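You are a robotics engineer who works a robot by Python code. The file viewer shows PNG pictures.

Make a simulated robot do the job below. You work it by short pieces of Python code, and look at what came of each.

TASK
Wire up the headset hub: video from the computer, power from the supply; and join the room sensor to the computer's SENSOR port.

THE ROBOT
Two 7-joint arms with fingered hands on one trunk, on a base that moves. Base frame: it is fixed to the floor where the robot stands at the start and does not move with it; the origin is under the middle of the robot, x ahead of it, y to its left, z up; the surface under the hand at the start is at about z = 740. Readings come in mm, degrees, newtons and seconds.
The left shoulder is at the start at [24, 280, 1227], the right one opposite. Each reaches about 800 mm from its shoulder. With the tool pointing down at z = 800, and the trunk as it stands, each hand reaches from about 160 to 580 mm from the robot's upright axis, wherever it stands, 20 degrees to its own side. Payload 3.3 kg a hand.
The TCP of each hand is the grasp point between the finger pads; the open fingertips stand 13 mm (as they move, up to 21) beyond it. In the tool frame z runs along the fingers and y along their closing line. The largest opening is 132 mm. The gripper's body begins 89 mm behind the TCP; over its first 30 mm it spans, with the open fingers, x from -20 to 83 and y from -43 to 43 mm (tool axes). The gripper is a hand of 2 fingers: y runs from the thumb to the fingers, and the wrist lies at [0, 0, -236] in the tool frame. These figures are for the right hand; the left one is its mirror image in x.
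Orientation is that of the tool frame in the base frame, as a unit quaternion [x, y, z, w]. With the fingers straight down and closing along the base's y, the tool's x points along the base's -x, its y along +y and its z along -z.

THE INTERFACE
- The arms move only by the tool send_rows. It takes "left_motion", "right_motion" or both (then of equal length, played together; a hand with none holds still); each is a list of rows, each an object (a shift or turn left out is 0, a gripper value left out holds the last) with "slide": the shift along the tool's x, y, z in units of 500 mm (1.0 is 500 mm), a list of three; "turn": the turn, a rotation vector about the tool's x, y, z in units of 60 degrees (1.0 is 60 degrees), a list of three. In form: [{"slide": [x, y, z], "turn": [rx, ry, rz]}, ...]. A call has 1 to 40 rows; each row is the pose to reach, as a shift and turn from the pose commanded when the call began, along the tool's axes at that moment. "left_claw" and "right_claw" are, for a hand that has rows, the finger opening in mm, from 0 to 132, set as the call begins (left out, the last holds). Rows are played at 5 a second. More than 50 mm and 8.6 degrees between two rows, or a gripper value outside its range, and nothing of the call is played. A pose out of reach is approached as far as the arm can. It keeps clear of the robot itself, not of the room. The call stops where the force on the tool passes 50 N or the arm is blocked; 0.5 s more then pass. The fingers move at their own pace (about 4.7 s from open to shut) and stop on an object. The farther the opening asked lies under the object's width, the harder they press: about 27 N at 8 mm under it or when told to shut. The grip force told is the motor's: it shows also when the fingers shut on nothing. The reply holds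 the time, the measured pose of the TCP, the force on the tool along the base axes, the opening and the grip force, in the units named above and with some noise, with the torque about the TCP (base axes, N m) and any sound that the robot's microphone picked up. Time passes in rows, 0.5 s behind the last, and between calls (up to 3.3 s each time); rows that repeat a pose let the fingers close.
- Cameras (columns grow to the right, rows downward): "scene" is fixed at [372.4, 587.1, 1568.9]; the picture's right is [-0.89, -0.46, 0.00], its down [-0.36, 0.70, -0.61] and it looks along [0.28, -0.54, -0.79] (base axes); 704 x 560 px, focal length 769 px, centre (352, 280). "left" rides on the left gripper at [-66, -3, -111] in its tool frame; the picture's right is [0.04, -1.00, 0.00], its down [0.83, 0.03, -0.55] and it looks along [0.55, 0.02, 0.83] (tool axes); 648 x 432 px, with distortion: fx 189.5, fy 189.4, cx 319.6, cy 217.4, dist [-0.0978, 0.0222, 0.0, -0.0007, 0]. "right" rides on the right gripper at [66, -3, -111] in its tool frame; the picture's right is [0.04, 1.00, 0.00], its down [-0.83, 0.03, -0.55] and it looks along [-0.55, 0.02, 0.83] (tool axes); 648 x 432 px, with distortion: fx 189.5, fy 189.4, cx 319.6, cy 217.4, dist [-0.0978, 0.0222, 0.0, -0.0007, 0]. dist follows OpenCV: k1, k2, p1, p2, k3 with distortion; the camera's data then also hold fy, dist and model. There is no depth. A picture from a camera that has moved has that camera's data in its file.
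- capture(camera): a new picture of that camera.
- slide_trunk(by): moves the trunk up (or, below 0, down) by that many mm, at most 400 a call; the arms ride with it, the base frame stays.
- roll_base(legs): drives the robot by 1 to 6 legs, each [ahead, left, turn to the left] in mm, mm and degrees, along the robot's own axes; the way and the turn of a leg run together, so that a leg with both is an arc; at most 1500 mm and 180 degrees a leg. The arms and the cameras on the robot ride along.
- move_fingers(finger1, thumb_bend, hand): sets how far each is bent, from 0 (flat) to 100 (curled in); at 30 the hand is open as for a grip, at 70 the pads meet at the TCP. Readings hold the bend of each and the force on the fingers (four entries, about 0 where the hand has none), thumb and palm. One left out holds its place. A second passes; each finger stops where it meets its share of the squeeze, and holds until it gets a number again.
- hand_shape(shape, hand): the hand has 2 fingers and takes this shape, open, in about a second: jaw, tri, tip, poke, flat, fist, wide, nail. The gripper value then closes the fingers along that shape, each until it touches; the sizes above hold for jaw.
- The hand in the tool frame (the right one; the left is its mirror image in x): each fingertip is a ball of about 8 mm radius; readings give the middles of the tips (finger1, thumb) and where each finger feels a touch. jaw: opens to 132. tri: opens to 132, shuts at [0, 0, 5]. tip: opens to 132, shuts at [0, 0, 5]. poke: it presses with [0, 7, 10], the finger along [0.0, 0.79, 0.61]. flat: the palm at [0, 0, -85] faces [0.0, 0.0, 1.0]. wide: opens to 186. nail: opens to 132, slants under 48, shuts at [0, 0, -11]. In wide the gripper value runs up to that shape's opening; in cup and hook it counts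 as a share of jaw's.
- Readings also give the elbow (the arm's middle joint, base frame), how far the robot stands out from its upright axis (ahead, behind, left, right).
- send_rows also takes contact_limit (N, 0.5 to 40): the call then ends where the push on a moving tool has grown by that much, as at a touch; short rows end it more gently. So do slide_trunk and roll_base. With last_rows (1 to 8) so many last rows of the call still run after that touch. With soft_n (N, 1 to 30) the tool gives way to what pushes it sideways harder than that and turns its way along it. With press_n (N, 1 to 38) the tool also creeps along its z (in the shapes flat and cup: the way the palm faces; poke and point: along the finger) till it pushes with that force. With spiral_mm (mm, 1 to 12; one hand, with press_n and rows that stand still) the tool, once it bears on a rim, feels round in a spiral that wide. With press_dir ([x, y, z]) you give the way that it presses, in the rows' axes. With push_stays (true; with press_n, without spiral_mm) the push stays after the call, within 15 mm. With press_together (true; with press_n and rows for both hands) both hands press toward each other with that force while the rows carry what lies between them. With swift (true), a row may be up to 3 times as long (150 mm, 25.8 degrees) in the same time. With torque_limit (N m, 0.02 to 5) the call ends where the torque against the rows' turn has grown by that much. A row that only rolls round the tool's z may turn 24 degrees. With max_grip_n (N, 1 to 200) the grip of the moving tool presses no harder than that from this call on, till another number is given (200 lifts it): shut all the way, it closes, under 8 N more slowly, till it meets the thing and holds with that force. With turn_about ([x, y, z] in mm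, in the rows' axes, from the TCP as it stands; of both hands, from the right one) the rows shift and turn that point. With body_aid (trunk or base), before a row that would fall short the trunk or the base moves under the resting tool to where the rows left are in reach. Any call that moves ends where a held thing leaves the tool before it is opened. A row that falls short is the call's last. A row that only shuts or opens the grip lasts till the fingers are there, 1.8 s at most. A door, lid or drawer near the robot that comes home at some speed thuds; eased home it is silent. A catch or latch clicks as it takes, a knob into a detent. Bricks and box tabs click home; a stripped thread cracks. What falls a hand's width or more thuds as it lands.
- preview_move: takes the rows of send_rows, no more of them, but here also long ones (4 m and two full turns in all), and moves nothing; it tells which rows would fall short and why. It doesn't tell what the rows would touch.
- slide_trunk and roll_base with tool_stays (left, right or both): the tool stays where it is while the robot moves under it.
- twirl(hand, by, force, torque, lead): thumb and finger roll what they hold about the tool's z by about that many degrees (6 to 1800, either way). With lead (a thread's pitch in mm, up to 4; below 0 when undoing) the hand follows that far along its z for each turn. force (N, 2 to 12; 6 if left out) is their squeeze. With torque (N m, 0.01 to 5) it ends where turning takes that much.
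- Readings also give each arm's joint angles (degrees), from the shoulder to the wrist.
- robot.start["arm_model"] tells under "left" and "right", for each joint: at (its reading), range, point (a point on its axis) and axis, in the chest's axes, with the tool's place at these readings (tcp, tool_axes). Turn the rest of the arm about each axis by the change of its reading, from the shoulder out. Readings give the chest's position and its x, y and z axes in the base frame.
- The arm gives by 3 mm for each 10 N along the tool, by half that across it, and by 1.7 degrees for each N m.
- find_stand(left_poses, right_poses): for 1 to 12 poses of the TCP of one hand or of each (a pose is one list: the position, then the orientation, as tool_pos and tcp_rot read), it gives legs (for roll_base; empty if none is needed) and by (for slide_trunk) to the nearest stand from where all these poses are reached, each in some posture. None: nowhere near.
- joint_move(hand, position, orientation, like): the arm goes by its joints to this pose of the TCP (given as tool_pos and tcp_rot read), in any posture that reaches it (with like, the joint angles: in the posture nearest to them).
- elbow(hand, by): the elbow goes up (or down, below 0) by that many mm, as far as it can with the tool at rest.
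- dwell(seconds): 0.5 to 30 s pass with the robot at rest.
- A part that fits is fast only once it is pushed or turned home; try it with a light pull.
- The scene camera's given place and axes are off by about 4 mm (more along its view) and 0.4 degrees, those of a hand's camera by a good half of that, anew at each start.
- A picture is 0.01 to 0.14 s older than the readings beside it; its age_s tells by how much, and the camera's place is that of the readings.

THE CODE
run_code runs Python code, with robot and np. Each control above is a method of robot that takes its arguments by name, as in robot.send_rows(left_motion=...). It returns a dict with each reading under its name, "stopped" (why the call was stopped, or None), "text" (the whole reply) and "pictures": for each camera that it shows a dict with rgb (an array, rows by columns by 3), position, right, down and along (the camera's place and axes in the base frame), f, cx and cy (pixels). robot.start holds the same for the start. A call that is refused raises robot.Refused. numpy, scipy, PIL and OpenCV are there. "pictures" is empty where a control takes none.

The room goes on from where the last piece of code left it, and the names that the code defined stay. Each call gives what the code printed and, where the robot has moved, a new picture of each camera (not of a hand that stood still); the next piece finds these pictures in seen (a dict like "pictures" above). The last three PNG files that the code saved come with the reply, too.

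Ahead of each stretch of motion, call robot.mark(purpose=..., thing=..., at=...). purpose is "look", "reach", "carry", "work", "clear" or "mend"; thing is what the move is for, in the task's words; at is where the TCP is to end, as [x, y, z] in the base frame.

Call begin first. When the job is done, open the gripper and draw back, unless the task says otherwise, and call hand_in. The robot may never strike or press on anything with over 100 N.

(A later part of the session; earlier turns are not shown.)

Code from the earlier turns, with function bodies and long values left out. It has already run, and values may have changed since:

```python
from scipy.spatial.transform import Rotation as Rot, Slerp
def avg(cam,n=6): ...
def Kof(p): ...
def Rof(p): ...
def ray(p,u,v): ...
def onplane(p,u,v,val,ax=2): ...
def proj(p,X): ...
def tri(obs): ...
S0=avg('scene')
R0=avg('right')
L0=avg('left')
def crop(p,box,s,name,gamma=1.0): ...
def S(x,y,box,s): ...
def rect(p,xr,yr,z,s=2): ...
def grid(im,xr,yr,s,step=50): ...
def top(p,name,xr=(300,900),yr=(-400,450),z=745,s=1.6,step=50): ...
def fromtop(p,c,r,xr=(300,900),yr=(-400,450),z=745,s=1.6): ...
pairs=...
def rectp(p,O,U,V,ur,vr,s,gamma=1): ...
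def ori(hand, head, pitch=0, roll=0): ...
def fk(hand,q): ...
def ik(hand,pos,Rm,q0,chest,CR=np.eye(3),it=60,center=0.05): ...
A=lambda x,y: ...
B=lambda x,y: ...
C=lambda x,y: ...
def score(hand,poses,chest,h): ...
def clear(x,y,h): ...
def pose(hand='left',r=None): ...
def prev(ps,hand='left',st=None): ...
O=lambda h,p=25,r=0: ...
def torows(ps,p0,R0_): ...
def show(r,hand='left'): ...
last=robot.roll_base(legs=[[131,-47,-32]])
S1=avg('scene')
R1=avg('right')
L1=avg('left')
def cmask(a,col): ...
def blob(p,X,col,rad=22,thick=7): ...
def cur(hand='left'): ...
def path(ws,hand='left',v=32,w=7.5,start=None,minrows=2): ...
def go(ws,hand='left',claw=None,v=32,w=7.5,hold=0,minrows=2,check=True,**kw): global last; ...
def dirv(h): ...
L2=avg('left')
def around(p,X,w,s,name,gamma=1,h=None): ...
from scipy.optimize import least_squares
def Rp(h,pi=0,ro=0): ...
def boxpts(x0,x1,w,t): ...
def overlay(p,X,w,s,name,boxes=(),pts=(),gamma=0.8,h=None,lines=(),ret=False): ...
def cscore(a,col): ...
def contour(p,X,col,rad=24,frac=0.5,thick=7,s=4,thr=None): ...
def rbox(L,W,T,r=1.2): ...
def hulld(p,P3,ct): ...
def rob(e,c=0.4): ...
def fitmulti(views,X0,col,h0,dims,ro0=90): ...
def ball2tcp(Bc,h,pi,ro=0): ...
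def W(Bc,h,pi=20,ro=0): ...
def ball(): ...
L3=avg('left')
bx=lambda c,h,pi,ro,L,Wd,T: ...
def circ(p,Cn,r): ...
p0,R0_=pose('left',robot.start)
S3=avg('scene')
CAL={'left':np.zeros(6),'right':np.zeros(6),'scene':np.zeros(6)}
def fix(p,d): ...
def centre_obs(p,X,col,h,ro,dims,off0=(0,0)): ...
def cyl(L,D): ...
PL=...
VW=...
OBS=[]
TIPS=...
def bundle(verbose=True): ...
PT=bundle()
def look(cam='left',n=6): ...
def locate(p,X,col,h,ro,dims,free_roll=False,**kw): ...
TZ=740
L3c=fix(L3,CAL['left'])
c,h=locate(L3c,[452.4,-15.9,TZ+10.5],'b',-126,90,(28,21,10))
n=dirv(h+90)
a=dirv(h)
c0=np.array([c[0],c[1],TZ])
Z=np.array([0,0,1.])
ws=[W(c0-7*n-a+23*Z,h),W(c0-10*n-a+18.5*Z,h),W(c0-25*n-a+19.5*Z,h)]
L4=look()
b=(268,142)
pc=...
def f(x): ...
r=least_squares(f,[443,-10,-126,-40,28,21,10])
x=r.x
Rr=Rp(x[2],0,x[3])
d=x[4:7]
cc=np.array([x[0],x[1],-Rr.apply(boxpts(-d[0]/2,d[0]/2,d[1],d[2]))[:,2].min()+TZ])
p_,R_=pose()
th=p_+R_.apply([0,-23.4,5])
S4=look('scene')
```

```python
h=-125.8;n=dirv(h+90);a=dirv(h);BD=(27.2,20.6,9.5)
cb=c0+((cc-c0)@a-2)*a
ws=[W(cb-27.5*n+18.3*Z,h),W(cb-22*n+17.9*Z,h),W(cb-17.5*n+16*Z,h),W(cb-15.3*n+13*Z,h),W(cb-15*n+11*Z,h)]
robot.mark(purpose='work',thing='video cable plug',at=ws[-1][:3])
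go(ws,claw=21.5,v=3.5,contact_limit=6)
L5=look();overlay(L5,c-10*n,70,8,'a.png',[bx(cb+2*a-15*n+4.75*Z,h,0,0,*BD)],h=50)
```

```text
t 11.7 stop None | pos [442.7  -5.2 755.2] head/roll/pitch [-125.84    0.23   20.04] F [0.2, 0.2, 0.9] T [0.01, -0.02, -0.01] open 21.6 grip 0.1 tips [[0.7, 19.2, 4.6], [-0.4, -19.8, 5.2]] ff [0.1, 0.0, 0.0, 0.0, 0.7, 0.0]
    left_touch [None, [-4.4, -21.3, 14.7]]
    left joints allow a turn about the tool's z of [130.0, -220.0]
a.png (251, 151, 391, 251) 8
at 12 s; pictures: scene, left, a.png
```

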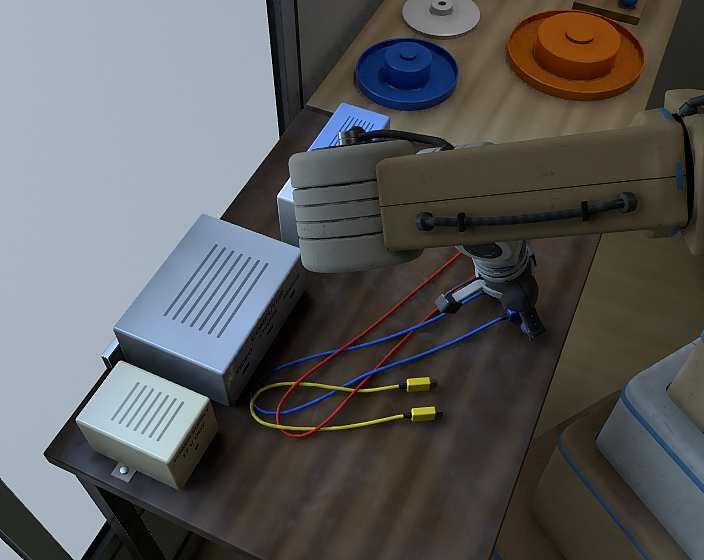

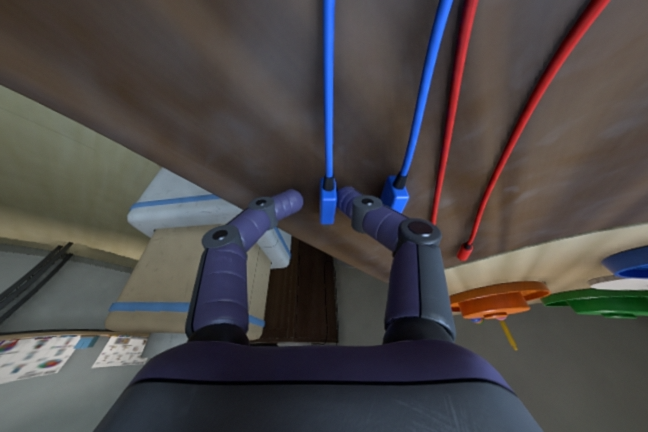

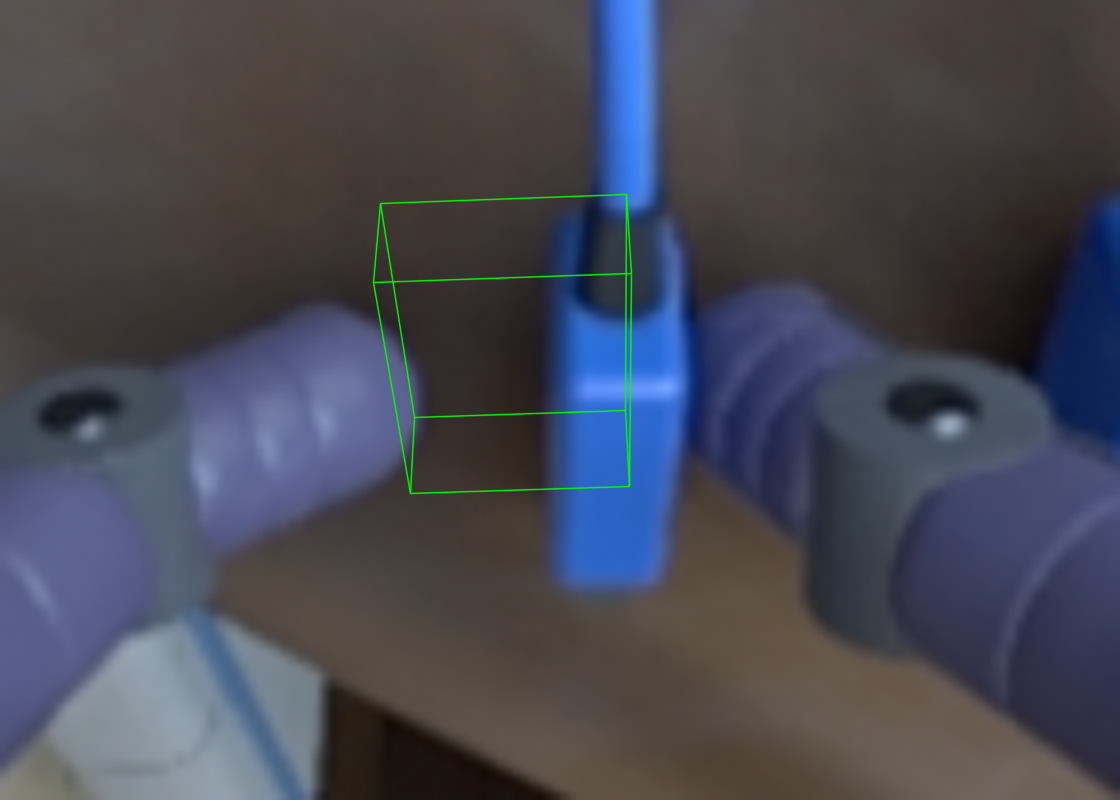

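```python
p_,R_=pose()
for n_,(u,v,xx) in {'dip':(261.5,202.5,-9.5),'pip':(221,235.5,-11),'dipT':(365,201.5,-9.5),'pipT':(419,228,-12),'base':(218,335,0)}.items():
    o=R_.inv().apply(L5['position']-p_);d=R_.inv().apply(ray(L5,u,v));print(n_,o+d*(xx-o[0])/d[0])
cB2,hB2=locate(L5,c0-9*n+10.3*Z,'b',-126,90,BD,thr=110)
def take_pose(c,Rpl,p=25,ax=-3,back=0,hand='left'):
    Rr=Rpl*ori(hand,0,p,0);return c+Rpl.apply([ax,0,0])-Rr.apply([0,0,5+back]),Rr
def give_pose(c,Rpl,sg,q=25,ax=6,up=1.5,back=0,hand='right'):
    E=Rp(0,0,90*sg).inv();Rr=Rpl*E*ori(hand,180,q,0);return c+(Rpl*E).apply([ax,0,up])-Rr.apply([0,0,5+back]),Rr
def spheres(hand,p,Rr,o):
    sx=1 if hand=='right' else -1;L=[]
    def cap(a,b,r1,r2,n):
        for t in np.linspace(0,1,n): L.append([*(np.array(a)*(1-t)+np.array(b)*t),r1*(1-t)+r2*t])
    for s in (1,-1):
        yb=o/2+8.5;P=[[0,s*yb,5],[0,s*(yb+15),-10],[0,s*(yb*.75+33),-46],[0,s*33,-92]]
        cap(P[0],P[1],8.7,11,4);cap(P[1],P[2],11,13.5,6);cap(P[2],P[3],13.5,13,6)
    cap([0,-24,-108],[0,24,-108],24,24,3);cap([0,0,-150],[0,0,-260],42,48,4);cap([sx*30,0,-140],[sx*72,0,-122],15,26,3)
    L=np.array(L);L[:,:3]=p+Rr.apply(L[:,:3]);return L
def gap(A_,B_): return (np.linalg.norm(A_[:,None,:3]-B_[None,:,:3],axis=2)-A_[:,None,3]-B_[None,:,3]).min()
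I=Rp(0,0,0)
for p in (20,30):
  for q in (10,20,30,40):
    print(p,q,[round(gap(spheres('left',*take_pose(np.zeros(3),I,p,back=b1),o1),spheres('right',*give_pose(np.zeros(3),I,1,q,back=b2),o2)),1) for b1,o1,b2,o2 in ((40,32,0,9.5),(25,32,0,9.5),(12,32,0,9.5),(0,32,0,9.5),(0,20.6,0,9.5),(0,16,0,8),(0,20.6,0,20),(0,20.6,12,20),(0,20.6,25,20),(0,20.6,40,20))])
```

```text
dip [ -9.5   31.89 -13.84]
pip [-11.    41.65 -46.25]
dipT [ -9.5  -27.84 -16.38]
pipT [-12.   -45.49 -45.86]
base [  0.    30.35 -83.63]
located [ 444.98  -14.68 -130.75    0.85   90.02] cost 11.0
20 10 [np.float64(7.1), np.float64(2.6), np.float64(3.5), np.float64(3.4), np.float64(2.5), np.float64(1.7), np.float64(4.0), np.float64(3.2), np.float64(0.3), np.float64(3.0)]
20 20 [np.float64(10.8), np.float64(5.1), np.float64(5.6), np.float64(8.9), np.float64(6.2), np.float64(4.1), np.float64(8.8), np.float64(4.9), np.float64(4.2), np.float64(8.9)]
20 30 [np.float64(13.4), np.float64(7.7), np.float64(7.1), np.float64(10.4), np.float64(6.2), np.float64(4.1), np.float64(9.5), np.float64(6.6), np.float64(8.2), np.float64(14.8)]
20 40 [np.float64(15.9), np.float64(9.5), np.float64(8.0), np.float64(10.6), np.float64(6.2), np.float64(4.1), np.float64(9.5), np.float64(8.3), np.float64(12.1), np.float64(20.4)]
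30 10 [np.float64(12.9), np.float64(6.6), np.float64(5.9), np.float64(7.9), np.float64(6.0), np.float64(4.1), np.float64(8.9), np.float64(4.1), np.float64(2.1), np.float64(5.4)]
30 20 [np.float64(16.1), np.float64(9.1), np.float64(7.3), np.float64(9.8), np.float64(6.2), np.float64(4.1), np.float64(9.5), np.float64(5.6), np.float64(6.0), np.float64(11.4)]
30 30 [np.float64(18.7), np.float64(11.2), np.float64(8.6), np.float64(10.4), np.float64(6.2), np.float64(4.1), np.float64(9.5), np.float64(7.3), np.float64(9.7), np.float64(17.2)]
30 40 [np.float64(21.1), np.float64(13.0), np.float64(9.4), np.float64(10.6), np.float64(6.2), np.float64(4.1), np.float64(9.5), np.float64(8.8), np.float64(13.0), np.float64(22.1)]
at 12 s; pictures: none, as the robot has not moved
```

```python
def chestof(st):
    T=Rot.from_euler('z',st[2],degrees=True).as_matrix()
    return np.array([st[0],st[1],1226.7+st[3]])+T@np.array([9.3,-1,0]),T@np.array(robot.start['chest axes']).T
def ikm(hand,p,Rr,st,q0=None,it=35):
    ch,CR=chestof(st)
    if q0 is None:
        hd=(Rr*ori(hand,0).inv()).as_euler('ZXY',degrees=True)[0]
        q0=[70,40,-85,80,-45,-20,hd-st[2]+35] if hand=='left' else [70,40,-85,80,-45,10,st[2]-hd+35]
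    q,e,m,el=ik(hand,p,Rr.as_matrix(),q0,ch,CR,it=it)
    return q,(round(min(m,q[3]-30)) if e<3 else -round(e)),el
PG={'B1':([484,-39,750],-126),'B2':([445,-12,750],-126),'Y1':([517,143,748],-147),'Y2':([495,176,748],-147)}
PO={'pcv':[690,231,770],'hubv':[703,-115,770],'pcs':[694,110,770],'sed':[698,-5,770],'hub12':[706,-176,770],'ps':[683,338,770]}
res=[]
for h in (-20,-10,0,10,20):
  for y in (-120,-80,-40,0,40,80):
    x=max(xx for xx in range(60,220,5) if clear(xx,y,h)>=28)
    for z in (-60,-120,-180):
        st=[x,y,h,z];sc={}
        for k,(c_,hh) in PG.items(): sc[k]=ikm('right',*give_pose(np.array(c_),Rp(hh,0,90),1,30),st)[1]
        for k,c_ in PO.items(): sc[k]=ikm('left',c_,O(3,30),st)[1]
        for k in ('R1','R2'): sc[k]=ikm('left',PT[k],O(-106,30),st)[1]
        res.append((st,sc))
for ks in (list(res[0][1]),['B1','B2','pcv','hubv'],['B1','B2','pcv','hubv','R1','R2','hub12','ps'],['Y1','Y2','pcs','sed'],['Y1','Y2','pcs','sed','B1','B2','pcv','hubv']):
    print(ks)
    for st,sc in sorted(res,key=lambda r:-min(r[1][k] for k in ks))[:5]: print('  ',st,sc)
```

```text
Traceback (most recent call last):
  File "code23", line 17, in <module>
    x=max(xx for xx in range(60,220,5) if clear(xx,y,h)>=28)
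ValueError: max() iterable argument is empty
at 12 s; pictures: none, as the robot has not moved
```

```python
res=[]
for h in (-20,-10,0,10,20):
  for y in (-160,-120,-80,-40,0,40,80):
    x=max([0]+[xx for xx in range(60,220,5) if clear(xx,y,h)>=28])
    if not x: continue
    for z in (-60,-120,-180):
        st=[x,y,h,z];sc={}
        for k,(c_,hh) in PG.items(): sc[k]=ikm('right',*give_pose(np.array(c_),Rp(hh,0,90),1,30),st)[1]
        for k,c_ in PO.items(): sc[k]=ikm('left',c_,O(3,30),st)[1]
        for k in ('R1','R2'): sc[k]=ikm('left',PT[k],O(-106,30),st)[1]
        res.append((st,sc))
for ks in (list(res[0][1]),['B1','B2','pcv','hubv'],['B1','B2','pcv','hubv','R1','R2','hub12','ps'],['Y1','Y2','pcs','sed'],['Y1','Y2','pcs','sed','B1','B2','pcv','hubv']):
    print(ks)
    for st,sc in sorted(res,key=lambda r:-min(r[1][k] for k in ks))[:5]: print('  ',st,sc)
for z in (0,-60,-120):
    st=[112.7,-80.7,-31.9,z]
    print(st,[ikm('right',*give_pose(np.array(c_),Rp(hh,0,90),1,q),st)[:2] for c_,hh in (PG['B1'],PG['B2']) for q in (30,40)])
```

```text
['B1', 'B2', 'Y1', 'Y2', 'pcv', 'hubv', 'pcs', 'sed', 'hub12', 'ps', 'R1', 'R2']
   [150, 40, -20, -60] {'B1': 35, 'B2': 33, 'Y1': -40, 'Y2': -98, 'pcv': 24, 'hubv': -2, 'pcs': 20, 'sed': 16, 'hub12': -139, 'ps': 33, 'R1': 14, 'R2': 19}
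   [150, 40, -20, -120] {'B1': 34, 'B2': 30, 'Y1': -96, 'Y2': -167, 'pcv': 19, 'hubv': 7, 'pcs': 19, 'sed': 17, 'hub12': -97, 'ps': 22, 'R1': 17, 'R2': 21}
   [135, 0, -10, -120] {'B1': 33, 'B2': 29, 'Y1': -93, 'Y2': -163, 'pcv': 24, 'hubv': -55, 'pcs': 22, 'sed': 16, 'hub12': -172, 'ps': 28, 'R1': 8, 'R2': 15}
   [150, 80, -20, -180] {'B1': 31, 'B2': 22, 'Y1': -20, 'Y2': -105, 'pcv': 17, 'hubv': -57, 'pcs': 18, 'sed': 14, 'hub12': -184, 'ps': 14, 'R1': 8, 'R2': 13}
   [150, 80, -20, -120] {'B1': 34, 'B2': 28, 'Y1': 1, 'Y2': -70, 'pcv': 19, 'hubv': -122, 'pcs': 18, 'sed': 14, 'hub12': -198, 'ps': 20, 'R1': 5, 'R2': 11}
['B1', 'B2', 'pcv', 'hubv']
   [145, -40, -20, -60] {'B1': 21, 'B2': 18, 'Y1': -272, 'Y2': -325, 'pcv': 32, 'hubv': 16, 'pcs': 23, 'sed': 20, 'hub12': 5, 'ps': 38, 'R1': 33, 'R2': 36}
   [145, -40, -20, -120] {'B1': 19, 'B2': 15, 'Y1': -281, 'Y2': -333, 'pcv': 21, 'hubv': 15, 'pcs': 19, 'sed': 19, 'hub12': 9, 'ps': 32, 'R1': 34, 'R2': 35}
   [145, -40, -20, -180] {'B1': 18, 'B2': 13, 'Y1': -333, 'Y2': -404, 'pcv': 15, 'hubv': 16, 'pcs': 17, 'sed': 18, 'hub12': 1, 'ps': 16, 'R1': 34, 'R2': 34}
   [135, -80, -20, -60] {'B1': 13, 'B2': 10, 'Y1': -396, 'Y2': -439, 'pcv': 38, 'hubv': 17, 'pcs': 25, 'sed': 21, 'hub12': 7, 'ps': 44, 'R1': 36, 'R2': 36}
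   [155, 0, -20, -60] {'B1': 28, 'B2': 25, 'Y1': -145, 'Y2': -202, 'pcv': 27, 'hubv': 9, 'pcs': 21, 'sed': 18, 'hub12': -141, 'ps': 33, 'R1': 25, 'R2': 28}
['B1', 'B2', 'pcv', 'hubv', 'R1', 'R2', 'hub12', 'ps']
   [145, -40, -20, -120] {'B1': 19, 'B2': 15, 'Y1': -281, 'Y2': -333, 'pcv': 21, 'hubv': 15, 'pcs': 19, 'sed': 19, 'hub12': 9, 'ps': 32, 'R1': 34, 'R2': 35}
   [135, -80, -20, -60] {'B1': 13, 'B2': 10, 'Y1': -396, 'Y2': -439, 'pcv': 38, 'hubv': 17, 'pcs': 25, 'sed': 21, 'hub12': 7, 'ps': 44, 'R1': 36, 'R2': 36}
   [135, -80, -20, -120] {'B1': 11, 'B2': 7, 'Y1': -386, 'Y2': -439, 'pcv': 25, 'hubv': 17, 'pcs': 20, 'sed': 20, 'hub12': 8, 'ps': 37, 'R1': 35, 'R2': 35}
   [135, -80, -20, -180] {'B1': 11, 'B2': 6, 'Y1': -440, 'Y2': -509, 'pcv': 15, 'hubv': 17, 'pcs': 17, 'sed': 18, 'hub12': 11, 'ps': 21, 'R1': 34, 'R2': 34}
   [110, -120, -10, -120] {'B1': 12, 'B2': 8, 'Y1': -416, 'Y2': -478, 'pcv': 30, 'hubv': 16, 'pcs': 25, 'sed': 23, 'hub12': 6, 'ps': 35, 'R1': 34, 'R2': 34}
['Y1', 'Y2', 'pcs', 'sed']
   [115, 80, -10, -120] {'B1': 33, 'B2': 25, 'Y1': 8, 'Y2': 2, 'pcv': 23, 'hubv': -231, 'pcs': 19, 'sed': 3, 'hub12': -338, 'ps': 26, 'R1': -177, 'R2': -152}
   [150, 80, -20, -60] {'B1': 37, 'B2': 36, 'Y1': 4, 'Y2': 1, 'pcv': 22, 'hubv': -77, 'pcs': 19, 'sed': 15, 'hub12': -214, 'ps': 30, 'R1': -13, 'R2': 8}
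   [155, 40, -10, -60] {'B1': 35, 'B2': 29, 'Y1': 6, 'Y2': 1, 'pcv': 26, 'hubv': -122, 'pcs': 21, 'sed': 13, 'hub12': -272, 'ps': 33, 'R1': -100, 'R2': 2}
   [115, 80, -10, -180] {'B1': 28, 'B2': 19, 'Y1': 6, 'Y2': 0, 'pcv': 22, 'hubv': -223, 'pcs': 19, 'sed': 4, 'hub12': -331, 'ps': 22, 'R1': -191, 'R2': -101}
   [155, 40, 0, -120] {'B1': 15, 'B2': 11, 'Y1': 6, 'Y2': -9, 'pcv': 25, 'hubv': -745, 'pcs': 19, 'sed': 2, 'hub12': -407, 'ps': 27, 'R1': -227, 'R2': -145}
['Y1', 'Y2', 'pcs', 'sed', 'B1', 'B2', 'pcv', 'hubv']
   [150, 80, -20, -60] {'B1': 37, 'B2': 36, 'Y1': 4, 'Y2': 1, 'pcv': 22, 'hubv': -77, 'pcs': 19, 'sed': 15, 'hub12': -214, 'ps': 30, 'R1': -13, 'R2': 8}
   [150, 40, -20, -60] {'B1': 35, 'B2': 33, 'Y1': -40, 'Y2': -98, 'pcv': 24, 'hubv': -2, 'pcs': 20, 'sed': 16, 'hub12': -139, 'ps': 33, 'R1': 14, 'R2': 19}
   [150, 80, -20, -180] {'B1': 31, 'B2': 22, 'Y1': -20, 'Y2': -105, 'pcv': 17, 'hubv': -57, 'pcs': 18, 'sed': 14, 'hub12': -184, 'ps': 14, 'R1': 8, 'R2': 13}
   [150, 80, -20, -120] {'B1': 34, 'B2': 28, 'Y1': 1, 'Y2': -70, 'pcv': 19, 'hubv': -122, 'pcs': 18, 'sed': 14, 'hub12': -198, 'ps': 20, 'R1': 5, 'R2': 11}
   [155, 40, -10, -60] {'B1': 35, 'B2': 29, 'Y1': 6, 'Y2': 1, 'pcv': 26, 'hubv': -122, 'pcs': 21, 'sed': 13, 'hub12': -272, 'ps': 33, 'R1': -100, 'R2': 2}
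[112.7, -80.7, -31.9, 0] [(array([ 46.73, -23.  , -75.5 ,  36.12, -44.09, -28.87, -53.14]), -101), (array([ 46.77, -19.59, -86.82,  48.23, -34.43, -17.64, -45.96]), 3), (array([ 40.  , -23.  , -77.13,  49.7 , -43.3 , -38.34, -49.71]), -41), (array([ 40.41, -16.38, -86.13,  60.23, -32.91, -28.14, -46.59]), 7)]
[112.7, -80.7, -31.9, -60] [(array([ 59.24, -23.  , -84.83,  50.32, -53.37, -23.66, -27.79]), -58), (array([ 55.09, -16.35, -87.4 ,  63.32, -41.54, -22.11, -30.86]), 7), (array([ 52.94, -23.  , -83.27,  61.03, -55.5 , -34.39, -24.35]), -33), (array([ 49.13, -15.15, -86.56,  72.79, -42.06, -32.16, -30.08]), 8)]
[112.7, -80.7, -31.9, -120] [(array([ 74.44, -23.  , -91.96,  61.24, -56.43, -14.1 ,  -6.94]), -47), (array([ 66.55, -15.77, -89.4 ,  73.26, -46.87, -20.52, -14.29]), 7), (array([ 71.09, -23.  , -91.12,  70.74, -59.44, -22.45,  -0.22]), -50), (array([ 62.15, -16.19, -88.85,  81.65, -49.31, -29.72, -10.45]), 7)]
at 12 s; pictures: none, as the robot has not moved
```

```python
stA=[142,-42,-21,-80];print(clear(*stA[:3]))
def envgap(L):
    g=(L[:,2]-L[:,3]-TZ).min()
    for (x0,x1,y0,y1,z1) in ((698,820,295,380,812),(701,860,68,272,818),(708,780,-40,30,848),(716,800,-212,-80,813),(380,1000,-900,-290,830)):
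        d=np.maximum(np.maximum([x0,y0,0]-L[:,:3],L[:,:3]-[x1,y1,z1]),0);g=min(g,(np.linalg.norm(d,axis=1)-L[:,3]).min())
    return g
def hsearch(c0_,h0,port,st,cands,psis,p=25,q=30):
    qr0=ikm('right',*give_pose(np.array(c0_),Rp(h0,0,90),1,q),st)[0];ql1=ikm('left',port,O(3,p),st)[0];out=[]
    for c_ in cands:
      c_=np.array(c_,float)
      for psi in psis:
        for sg in (1,-1):
          for ro in (15,40,65):
            Rpl=Rp(psi,0,sg*ro);gp=give_pose(c_,Rpl,sg,q);tp=take_pose(c_,Rpl,p)
            eg=min(envgap(spheres('right',*gp,10)),envgap(spheres('left',*tp,32)))
            if eg<20: continue
            qr,mr,_=ikm('right',*gp,st,qr0,25)
            if mr<8: continue
            ql,ml,_=ikm('left',*tp,st,ql1,30)
            if ml<8: continue
            out.append((round(np.linalg.norm(qr-qr0)+np.linalg.norm(ql-ql1)-2*min(mr,ml)),c_.tolist(),psi,sg,ro,mr,ml,round(eg),qr.round().tolist(),ql.round().tolist()))
    out.sort();print(qr0,ql1)
    for o in out[:14]:print(o)
hsearch(*PG['B2'],PO['pcv'],stA,[[480,-20,830],[520,0,830],[540,-50,830],[500,-20,870]],(-126,-100,-75,-50,-25))
```

```text
36
[ 68.6   -7.45 -97.06  93.25 -55.32 -32.48  11.44] [  81.63   66.85 -101.7   107.51  -58.79  -31.54   58.91]
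(102, [500.0, -20.0, 870.0], -75, -1, 40, 33, 35, 104, [78.0, 10.0, -102.0, 110.0, -21.0, -32.0, -67.0], [90.0, 52.0, -101.0, 106.0, -49.0, 32.0, 17.0])
(108, [480.0, -20.0, 830.0], -75, -1, 40, 34, 36, 64, [72.0, 11.0, -107.0, 110.0, -13.0, -34.0, -76.0], [83.0, 52.0, -101.0, 108.0, -46.0, 26.0, 15.0])
(117, [540.0, -50.0, 830.0], -50, -1, 40, 30, 33, 64, [79.0, 7.0, -106.0, 76.0, -20.0, 19.0, -90.0], [77.0, 55.0, -95.0, 111.0, -37.0, 10.0, 34.0])
(122, [540.0, -50.0, 830.0], -75, -1, 40, 34, 37, 64, [75.0, 11.0, -105.0, 98.0, -14.0, -20.0, -76.0], [86.0, 41.0, -104.0, 88.0, -47.0, 36.0, 10.0])
(123, [520.0, 0.0, 830.0], -50, -1, 40, 25, 26, 64, [78.0, 2.0, -105.0, 79.0, -20.0, 11.0, -88.0], [76.0, 65.0, -95.0, 118.0, -37.0, 11.0, 30.0])
(126, [500.0, -20.0, 870.0], -50, -1, 40, 32, 18, 104, [82.0, 9.0, -102.0, 91.0, -23.0, 8.0, -84.0], [81.0, 65.0, -94.0, 126.0, -40.0, 8.0, 40.0])
(127, [480.0, -20.0, 830.0], -75, -1, 65, 23, 41, 49, [84.0, 0.0, -99.0, 95.0, -43.0, -9.0, -44.0], [76.0, 44.0, -105.0, 82.0, -43.0, 58.0, 11.0])
(128, [520.0, 0.0, 830.0], -75, -1, 40, 27, 35, 64, [73.0, 4.0, -105.0, 98.0, -15.0, -28.0, -74.0], [86.0, 51.0, -104.0, 98.0, -49.0, 34.0, 8.0])
(130, [480.0, -20.0, 830.0], -50, -1, 40, 33, 18, 64, [77.0, 10.0, -105.0, 93.0, -20.0, 4.0, -88.0], [74.0, 64.0, -95.0, 126.0, -35.0, 2.0, 35.0])
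(132, [500.0, -20.0, 870.0], -75, -1, 65, 22, 39, 89, [90.0, -1.0, -97.0, 92.0, -45.0, -3.0, -41.0], [82.0, 45.0, -106.0, 82.0, -45.0, 62.0, 13.0])
(140, [500.0, -20.0, 870.0], -100, -1, 40, 19, 29, 104, [73.0, -4.0, -97.0, 112.0, -46.0, -67.0, -31.0], [100.0, 31.0, -118.0, 85.0, -54.0, 54.0, -8.0])
(148, [540.0, -50.0, 830.0], -75, -1, 15, 32, 32, 31, [61.0, 14.0, -115.0, 95.0, 26.0, -16.0, -112.0], [92.0, 43.0, -103.0, 112.0, -50.0, 4.0, 18.0])
(153, [480.0, -20.0, 830.0], -100, -1, 40, 19, 31, 64, [73.0, -4.0, -111.0, 113.0, -22.0, -70.0, -44.0], [93.0, 32.0, -115.0, 88.0, -53.0, 47.0, -9.0])
(153, [480.0, -20.0, 830.0], -50, -1, 65, 16, 36, 49, [88.0, -7.0, -104.0, 74.0, -43.0, 21.0, -70.0], [63.0, 64.0, -98.0, 108.0, -19.0, 33.0, 31.0])
at 12 s; pictures: none, as the robot has not moved
```

```python
def prev2(pl,pr,st=None):
    def tf(ps):
        if st is None: return ps
        x,y,hh=last['robot x, y, heading'];T=Rot.from_euler('z',hh-st[2],degrees=True);dz=last['chest position'][2]-1226.7
        return [(T.apply(np.array(p)-[st[0],st[1],st[3]])+[x,y,dz],T*Rr) for p,Rr in ps]
    try: return robot.preview_move(left_motion=torows(tf(pl),*pose('left')),right_motion=torows(tf(pr),*pose('right')))['text']
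    except Exception as e: return 'REF '+str(e)
Hc=np.array([520,-10,830.]);HR=Rp(-70,0,-40)
g0=give_pose(np.array(PG['B2'][0]),Rp(-126,0,90),1,30)
pr=[(g0[0]+[0,-100,150],g0[1]),g0,give_pose(Hc,HR,-1,30),give_pose(Hc,HR,-1,30)]
pl=[take_pose(Hc,HR,back=120),take_pose(Hc,HR,back=100),take_pose(Hc,HR,back=60),take_pose(Hc,HR)]
print(prev2(pl,pr,stA))
print(last['text'])
```

```text
every row is in reach
left fingertips at the last pose, as now bent (base frame): [[476.0, -118.0, 921.0], [505.0, -113.0, 896.0]]
right fingertips at the last pose, as now bent (base frame): [[441.0, -134.0, 853.0], [535.0, -119.0, 966.0]]
t: 11.7
left_tool_pos: [442.7, -5.2, 755.2]
left_tcp_rot: [-0.448, 0.877, -0.081, -0.154]
left_contact_force: [0.2, 0.2, 0.9]
left_torque: [0.01, -0.02, -0.01]
left_opening: 21.6
left_grip_force: 0.1
left_shape: jaw
left_bend: [64.0, 64.0]
left_finger forces: [0.1, 0.0, 0.0, 0.0, 0.7, 0.0]
left_fingertips: [[0.7, 19.2, 4.6], [-0.4, -19.8, 5.2]]
left_touch: [-, [-4.4, -21.3, 14.7]]
left_joint angles: [70.5, 55.9, -115.6, 118.3, -38.9, -16.3, -44.6]
left_elbow: [543.9, 250.4, 1149.1]
right_tool_pos: [385.2, -385.5, 1071.6]
right_tcp_rot: [0.275, 0.961, 0.0, -0.001]
right_contact_force: [-0.1, -0.1, 0.7]
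right_torque: [0.01, -0.02, -0.01]
right_opening: 132.0
right_grip_force: 0.1
right_shape: jaw
right_bend: [30.0, 30.0]
right_finger forces: [0.1, 0.0, 0.0, 0.1, 0.0, 0.0]
right_fingertips: [[0.1, 74.0, 5.3], [-0.7, -74.4, 5.1]]
right_joint angles: [125.7, 7.3, -107.8, 89.0, -78.0, 34.5, 79.9]
right_elbow: [185.0, -467.9, 1387.2]
left joints allow a turn about the tool's z of: [130.0, -220.0]
trunk travel left (down, up): [-508.0, 253.0]
robot x, y, heading: [112.6, -80.5, -31.9]
stands out: [437.0, 300.0, 579.0, 351.0]
chest position: [120.4, -83.5, 1225.2]
chest axes: [[0.8492, -0.5276, -0.0214], [0.5277, 0.8494, -0.0013], [0.0189, -0.0102, 0.9998]]
at 12 s; pictures: scene
```

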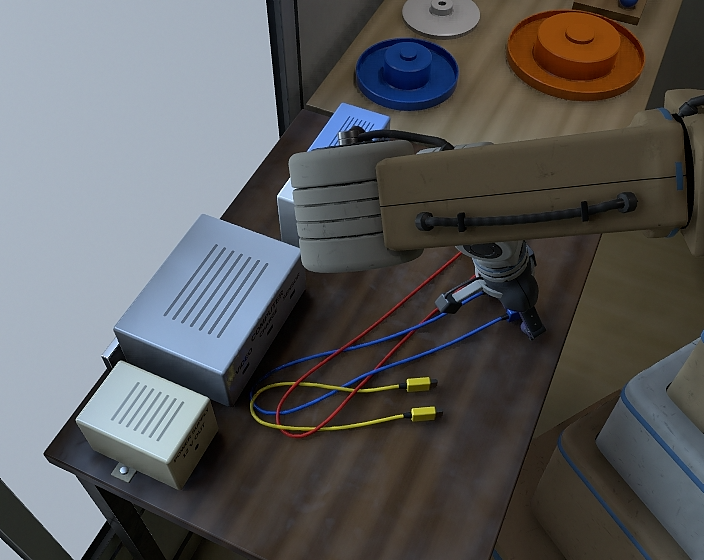

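```python
def par(hand,p,Rr):
    e=(Rr*ori(hand,0,0,0).inv()).as_euler('ZXY',degrees=True);h=e[0]
    if hand=='left' and h>100:h-=360
    if hand=='right' and h<-120:h+=360
    return np.r_[p,h,-e[2],e[1]]
def cur(hand='left'): return par(hand,*pose(hand))
def before(st,p,Rr):
    x,y,hh=last['robot x, y, heading'];T=Rot.from_euler('z',hh-st[2],degrees=True);dz=last['chest position'][2]-1226.7
    return T.apply(np.array(p)-[st[0],st[1],st[3]])+[x,y,dz],T*Rr
def legto(st):
    x,y,hh=last['robot x, y, heading'];m=(hh+st[2])/2;d=np.array([st[0]-x,st[1]-y,0])
    return [[float(d@dirv(m)),float(d@dirv(m+90)),float(st[2]-hh)]]
wp=take_pose(Hc,HR,back=60,ax=-20)
w1=cur()+[-1.6,1.2,28,0,0,0];w2=par('left',*before(stA,*wp));print(w2)
robot.mark(purpose='mend',thing='video cable plug',at=w2[:3].tolist())
go([w1,w2],claw=32,v=20)
robot.mark(purpose='reach',thing='video cable plug',at=wp[0].tolist())
last=robot.roll_base(legs=legto(stA));print(last['stopped'],last['robot x, y, heading'])
last=robot.slide_trunk(by=-80);show(last);show(last,'right');print(wp[0],last['chest position'],last['chest axes'])
```

```text
[519.71 -67.69 953.63 -80.9   25.   -40.  ]
t 15.1 stop None | pos [522.9 -64.5 953.8] head/roll/pitch [-80.66 -40.19  25.17] F [-0.1, 0.4, -0.1] T [0.0, -0.03, -0.01] open 32.9 grip 0.0 tips [[0.2, 23.4, 4.9], [0.0, -25.3, 4.5]] ff [0.0, 0.1, 0.0, 0.1, 0.1, 0.0]
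    left joints allow a turn about the tool's z of [190.0, -170.0]
None [142.8, -41.5, -20.9]
t 18.2 stop None | pos [539.8  48.3 873.6] head/roll/pitch [-69.76 -40.17  25.14] F [0.2, -0.5, 0.6] T [0.0, 0.0, -0.01] open 32.9 grip 0.1 tips [[0.2, 23.4, 4.9], [0.0, -25.3, 4.5]] ff [0.1, 0.1, 0.0, 0.0, 0.0, 0.0]
t 18.2 stop None | pos [ 466.5 -289.6  991.8] head/roll/pitch [-20.73  -0.27  -0.18] F [0.7, 0.3, -0.3] T [0.02, 0.01, -0.03] open 132.0 grip 0.1 tips [[0.1, 74.0, 5.3], [-0.7, -74.4, 5.1]] ff [0.0, 0.0, 0.1, 0.0, 0.1, 0.0]
[539.35  47.56 875.13] [152.7, -47.3, 1146.6] [[0.9334, -0.3562, -0.0444], [0.3565, 0.9343, -0.0014], [0.042, -0.0145, 0.999]]
at 18 s; pictures: scene, right, left
```

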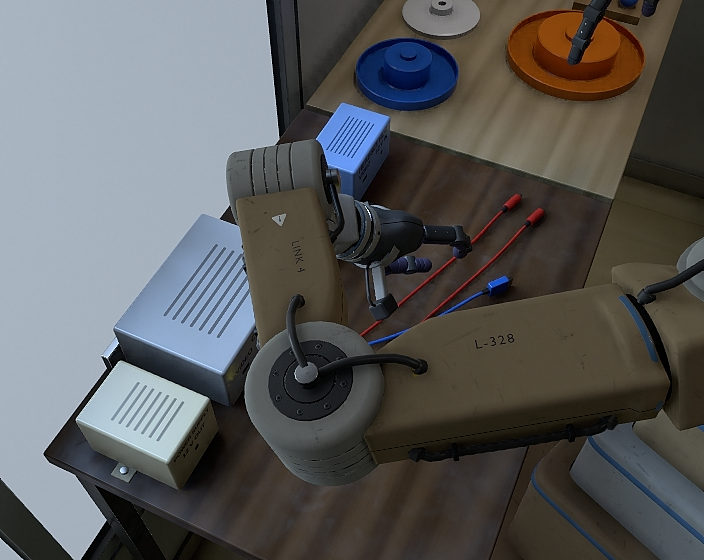

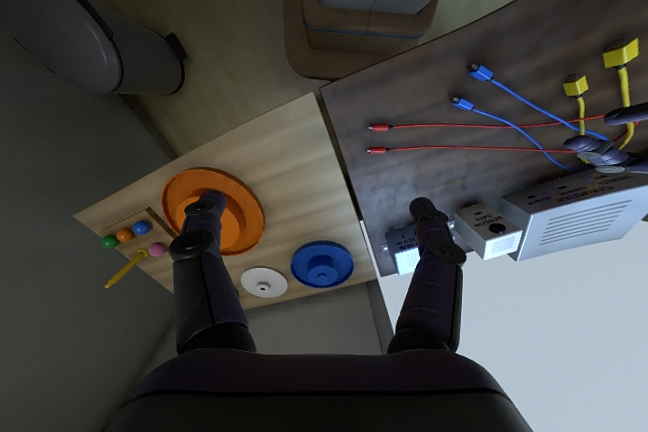

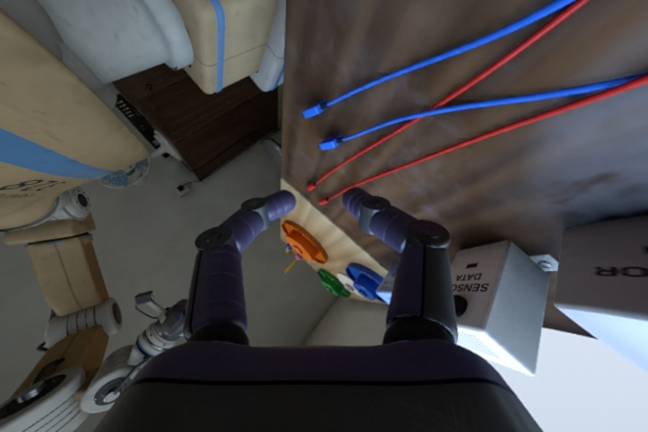

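```python
R5=look('right');L6=look()
cB2,hB2=locate(L6,[445,-12,750.3],'b',-126,90,BD);cB2r,_=locate(R5,[445,-12,750.3],'b',-126,90,BD)
cB2=np.array([446,-12.5,750.3]);hB2=-126
gp=give_pose(cB2,Rp(hB2,0,-90),-1,30,back=28,ax=8)
w2=par('right',*gp);w1=(cur('right')+w2)/2+[-20,0,15,0,0,0]
robot.mark(purpose='reach',thing='video cable plug',at=gp[0].tolist())
go([w1,w2],'right',claw=22,v=24)
R6=look('right');print(last['right_joint angles'])
overlay(R6,cB2,70,9,'a.png',[bx(cB2,hB2,0,90,*BD),bx(PT['B1'],hB2,0,90,*BD)],h=50,gamma=0.6)
```

```text
located [ 444.08  -13.93 -134.38    0.78   90.  ] cost 5.3
located [ 447.1   -13.56 -128.71    0.94   90.03] cost 10.0
t 21.9 stop None | pos [430.7 -31.9 780.7] head/roll/pitch [54.02 -0.24 30.07] F [-0.3, -0.1, -0.1] T [-0.01, 0.0, 0.0] open 21.9 grip 0.0 tips [[-0.1, 19.2, 4.8], [0.6, -18.6, 5.2]] ff [0.1, 0.1, 0.0, 0.0, 0.0, 0.0]
    right joints allow a turn about the tool's z of [160.0, -50.0]
[92.7, -11.4, -115.7, 104.8, -40.1, -24.7, 33.1]
a.png (250, 144, 390, 244) 9
at 22 s; pictures: scene, right, a.png
```

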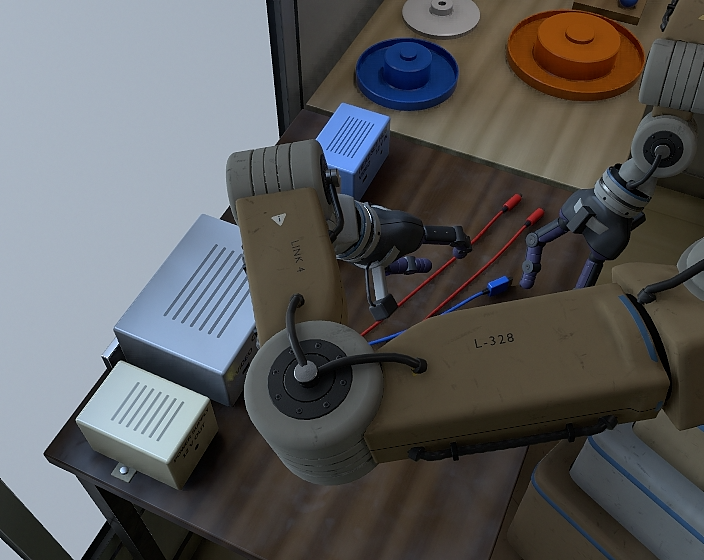

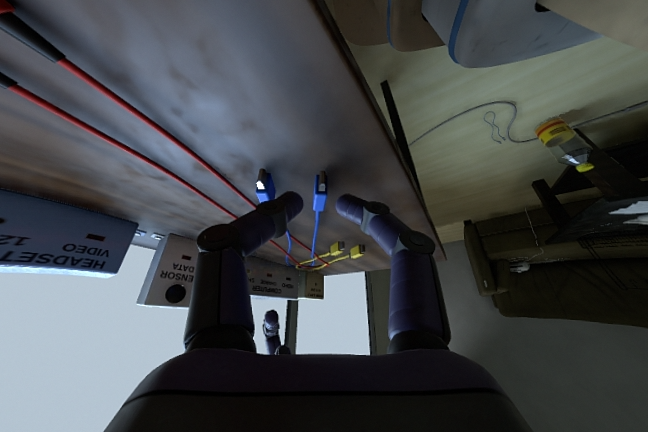

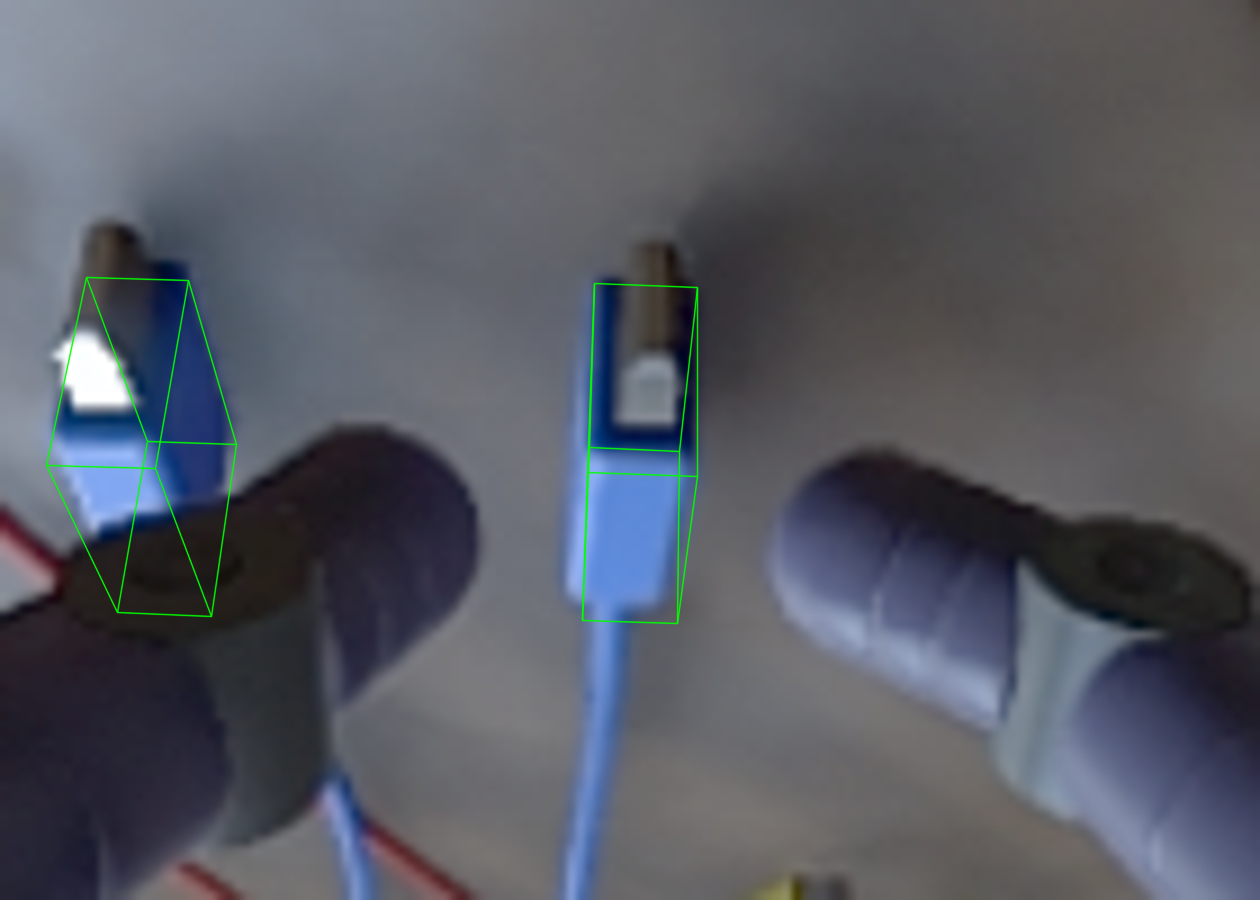

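```python
pr_,Rr_=pose('right');b=(250,144)
print([proj(R6,pr_+Rr_.apply(t))[0]-S(*uv,b,9) for t,uv in (([0,-19,5],(377,530)),([0,19,5],(870,552)))])
TIPS=[('left',)+t for t in TIPS]+[('right',R6,pr_+Rr_.apply(t),S(*uv,b,9)) for t,uv in (([0,-19.3,5],(377,530)),([0,18.9,5],(870,552)))]
def bundle(verbose=True):
    names=sorted({o[2] for o in OBS});X0=[tri([(o[1],*o[3]) for o in OBS if o[2]==k])[0] for k in names]
    def f(x):
        D=dict(zip(CAL,x[:18].reshape(3,6)));X=dict(zip(names,x[18:].reshape(-1,3)))
        e=[(proj(fix(p,D[c]),X[k])[0]-uv)/np.hypot(sg,0.5*p['f']/np.linalg.norm(X[k]-p['position'])*(c!='scene')) for c,p,k,uv,sg in OBS]
        e+=[(proj(fix(p,D[c]),T)[0]-uv)/0.8 for c,p,T,uv in TIPS]
        e+=[D[c]/(np.array([4,4,5,.4,.4,.4])*(1 if c=='scene' else .6)) for c in D]
        e+=[[(X[k][2]-750.3)/0.5 for k in ('B1','B2')]]
        return np.concatenate(e)
    r=least_squares(f,np.r_[np.zeros(18),np.ravel(X0)])
    for c,d in zip(CAL,r.x[:18].reshape(3,6)):CAL[c]=d
    X=dict(zip(names,r.x[18:].reshape(-1,3)))
    if verbose:
        print(CAL,r.cost,len(r.fun));print({k:v.round(1).tolist() for k,v in X.items()})
        print('big:',[(i,o[0],o[2],r.fun[2*i:2*i+2].round(1).tolist()) for i,o in enumerate(OBS) if abs(r.fun[2*i:2*i+2]).max()>2])
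    return X
def cornerfit(p,pc,b,s,c0_,ang0,d,sig=(10,10,.3,10,.5,3)):
    x0=np.r_[c0_,ang0]
    def f(x): return np.concatenate([(proj(p,Rp(*x[3:]).apply(np.array(k)*d/2)+x[:3])[0]-S(*v,b,s))/.4 for k,v in pc.items()]+[(x-x0)/sig])
    r=least_squares(f,x0);print('cornerfit',r.x,r.fun.round(1));return r.x
# roll +90: y up, z to the plug's right
x1=cornerfit(R6,{(1,1,-1):(50,440),(1,1,1):(150,443),(1,-1,1):(190,262),(-1,-1,1):(232,425)},b,9,PT['B1'],[-126,0,90],BD)
OBS.append(('right',R6,'B1',proj(R6,x1[:3])[0],0.4))
PT=bundle();R6=fix(R6,CAL['right'])
x2=cornerfit(R6,{(1,1,-1):(587,449),(1,1,1):(688,453),(1,-1,-1):(598,278),(1,-1,1):(697,282),(-1,1,-1):(566,605),(-1,1,1):(662,609)},b,9,cB2,[-128,0,90],BD)
```

```text
[array([3.68, 5.45]), array([3.33, 4.77])]
cornerfit [ 482.16  -41.74  750.74 -127.47   -0.16   89.8 ] [-1.7  0.4  1.5  1.   0.1 -1.4  0.1  0.5 -0.2 -0.2 -0.5 -0.1 -0.3 -0.1]
{'left': array([ 2.04,  3.68,  3.98, -0.46,  0.22,  0.31]), 'right': array([ 2.78,  1.67,  1.2 , -0.37,  0.12,  0.11]), 'scene': array([-2.78,  5.8 , -0.79,  0.6 ,  0.03, -0.12])} 51.442181006901855 114
{'B1': [484.8, -38.9, 750.8], 'B2': [452.9, -15.5, 751.0], 'R1': [520.5, -194.9, 746.8], 'R2': [482.1, -184.0, 746.4], 'Y1': [517.3, 143.2, 746.6], 'Y2': [495.5, 176.6, 746.2], 'hub_12': [723.8, -175.7, 770.9], 'hub_video': [720.4, -115.0, 771.4], 'pc_charge': [707.6, 171.1, 767.5], 'pc_sensor': [711.1, 110.6, 768.1], 'se_data': [715.0, -4.8, 770.1]}
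big: [(11, 'left', 'R2', [-2.2, 1.1]), (13, 'left', 'B2', [2.3, -0.4]), (24, 'scene', 'B1', [1.9, 2.5])]
cornerfit [ 446.83   -9.72  750.14 -128.68   -0.62   88.94] [-0.8  0.9  1.   2.3 -0.5 -2.1 -0.  -0.7  0.6 -0.5 -0.3  0.4  0.1  0.3
 -0.5 -0.1 -1.2 -0.4]
at 22 s; pictures: none, as the robot has not moved
```

```python
def grip(hand,claw,n=1,**kw):
    global last
    last=robot.send_rows(**{hand+'_motion':[{'slide':[0,0,0],'turn':[0,0,0]}]*n,hand+'_claw':claw},**kw);show(last,hand)
cB2=np.array([446.6,-10.3,750.3]);hB2=-128.7
gp=give_pose(cB2,Rp(hB2,0,-90),-1,30,ax=6.5,up=2)
robot.mark(purpose='reach',thing='video cable plug',at=gp[0].tolist())
go([par('right',*gp)],'right',v=12)
grip('right',0,max_grip_n=18)
R7=look('right')
overlay(R7,cB2,50,10,'a.png',[bx(cB2,hB2,0,90,*BD)],h=40,gamma=0.6)
```

```text
t 23.4 stop None | pos [443.4 -16.5 755.5] head/roll/pitch [51.33  0.21 29.81] F [-0.8, 1.2, -0.6] T [-0.02, 0.02, 0.03] open 21.9 grip 0.0 tips [[-0.1, 19.2, 4.8], [0.6, -18.6, 5.2]] ff [0.1, 0.1, 0.1, 0.0, 0.0, 0.1]
    right joints allow a turn about the tool's z of [180.0, -30.0]
t 25.4 stop None | pos [442.1 -17.  756.9] head/roll/pitch [51.33  0.21 29.81] F [-0.3, 0.4, 0.7] T [-0.02, -0.02, -0.04] open 7.1 grip 8.4 tips [[-0.1, 10.8, 5.4], [0.3, -10.6, 4.5]] ff [7.4, 0.0, 0.0, 0.0, 7.4, 0.1]
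    left_mean force [-0.07, 0.1, 0.1]
    right_mean force [-0.01, -0.03, -0.06]
    right_touch [[0.6, 5.6, 5.4], [0.6, -3.6, 3.9]]
    right joints allow a turn about the tool's z of [180.0, -30.0]
a.png (268, 163, 368, 243) 10
at 25 s; pictures: scene, right, a.png
```

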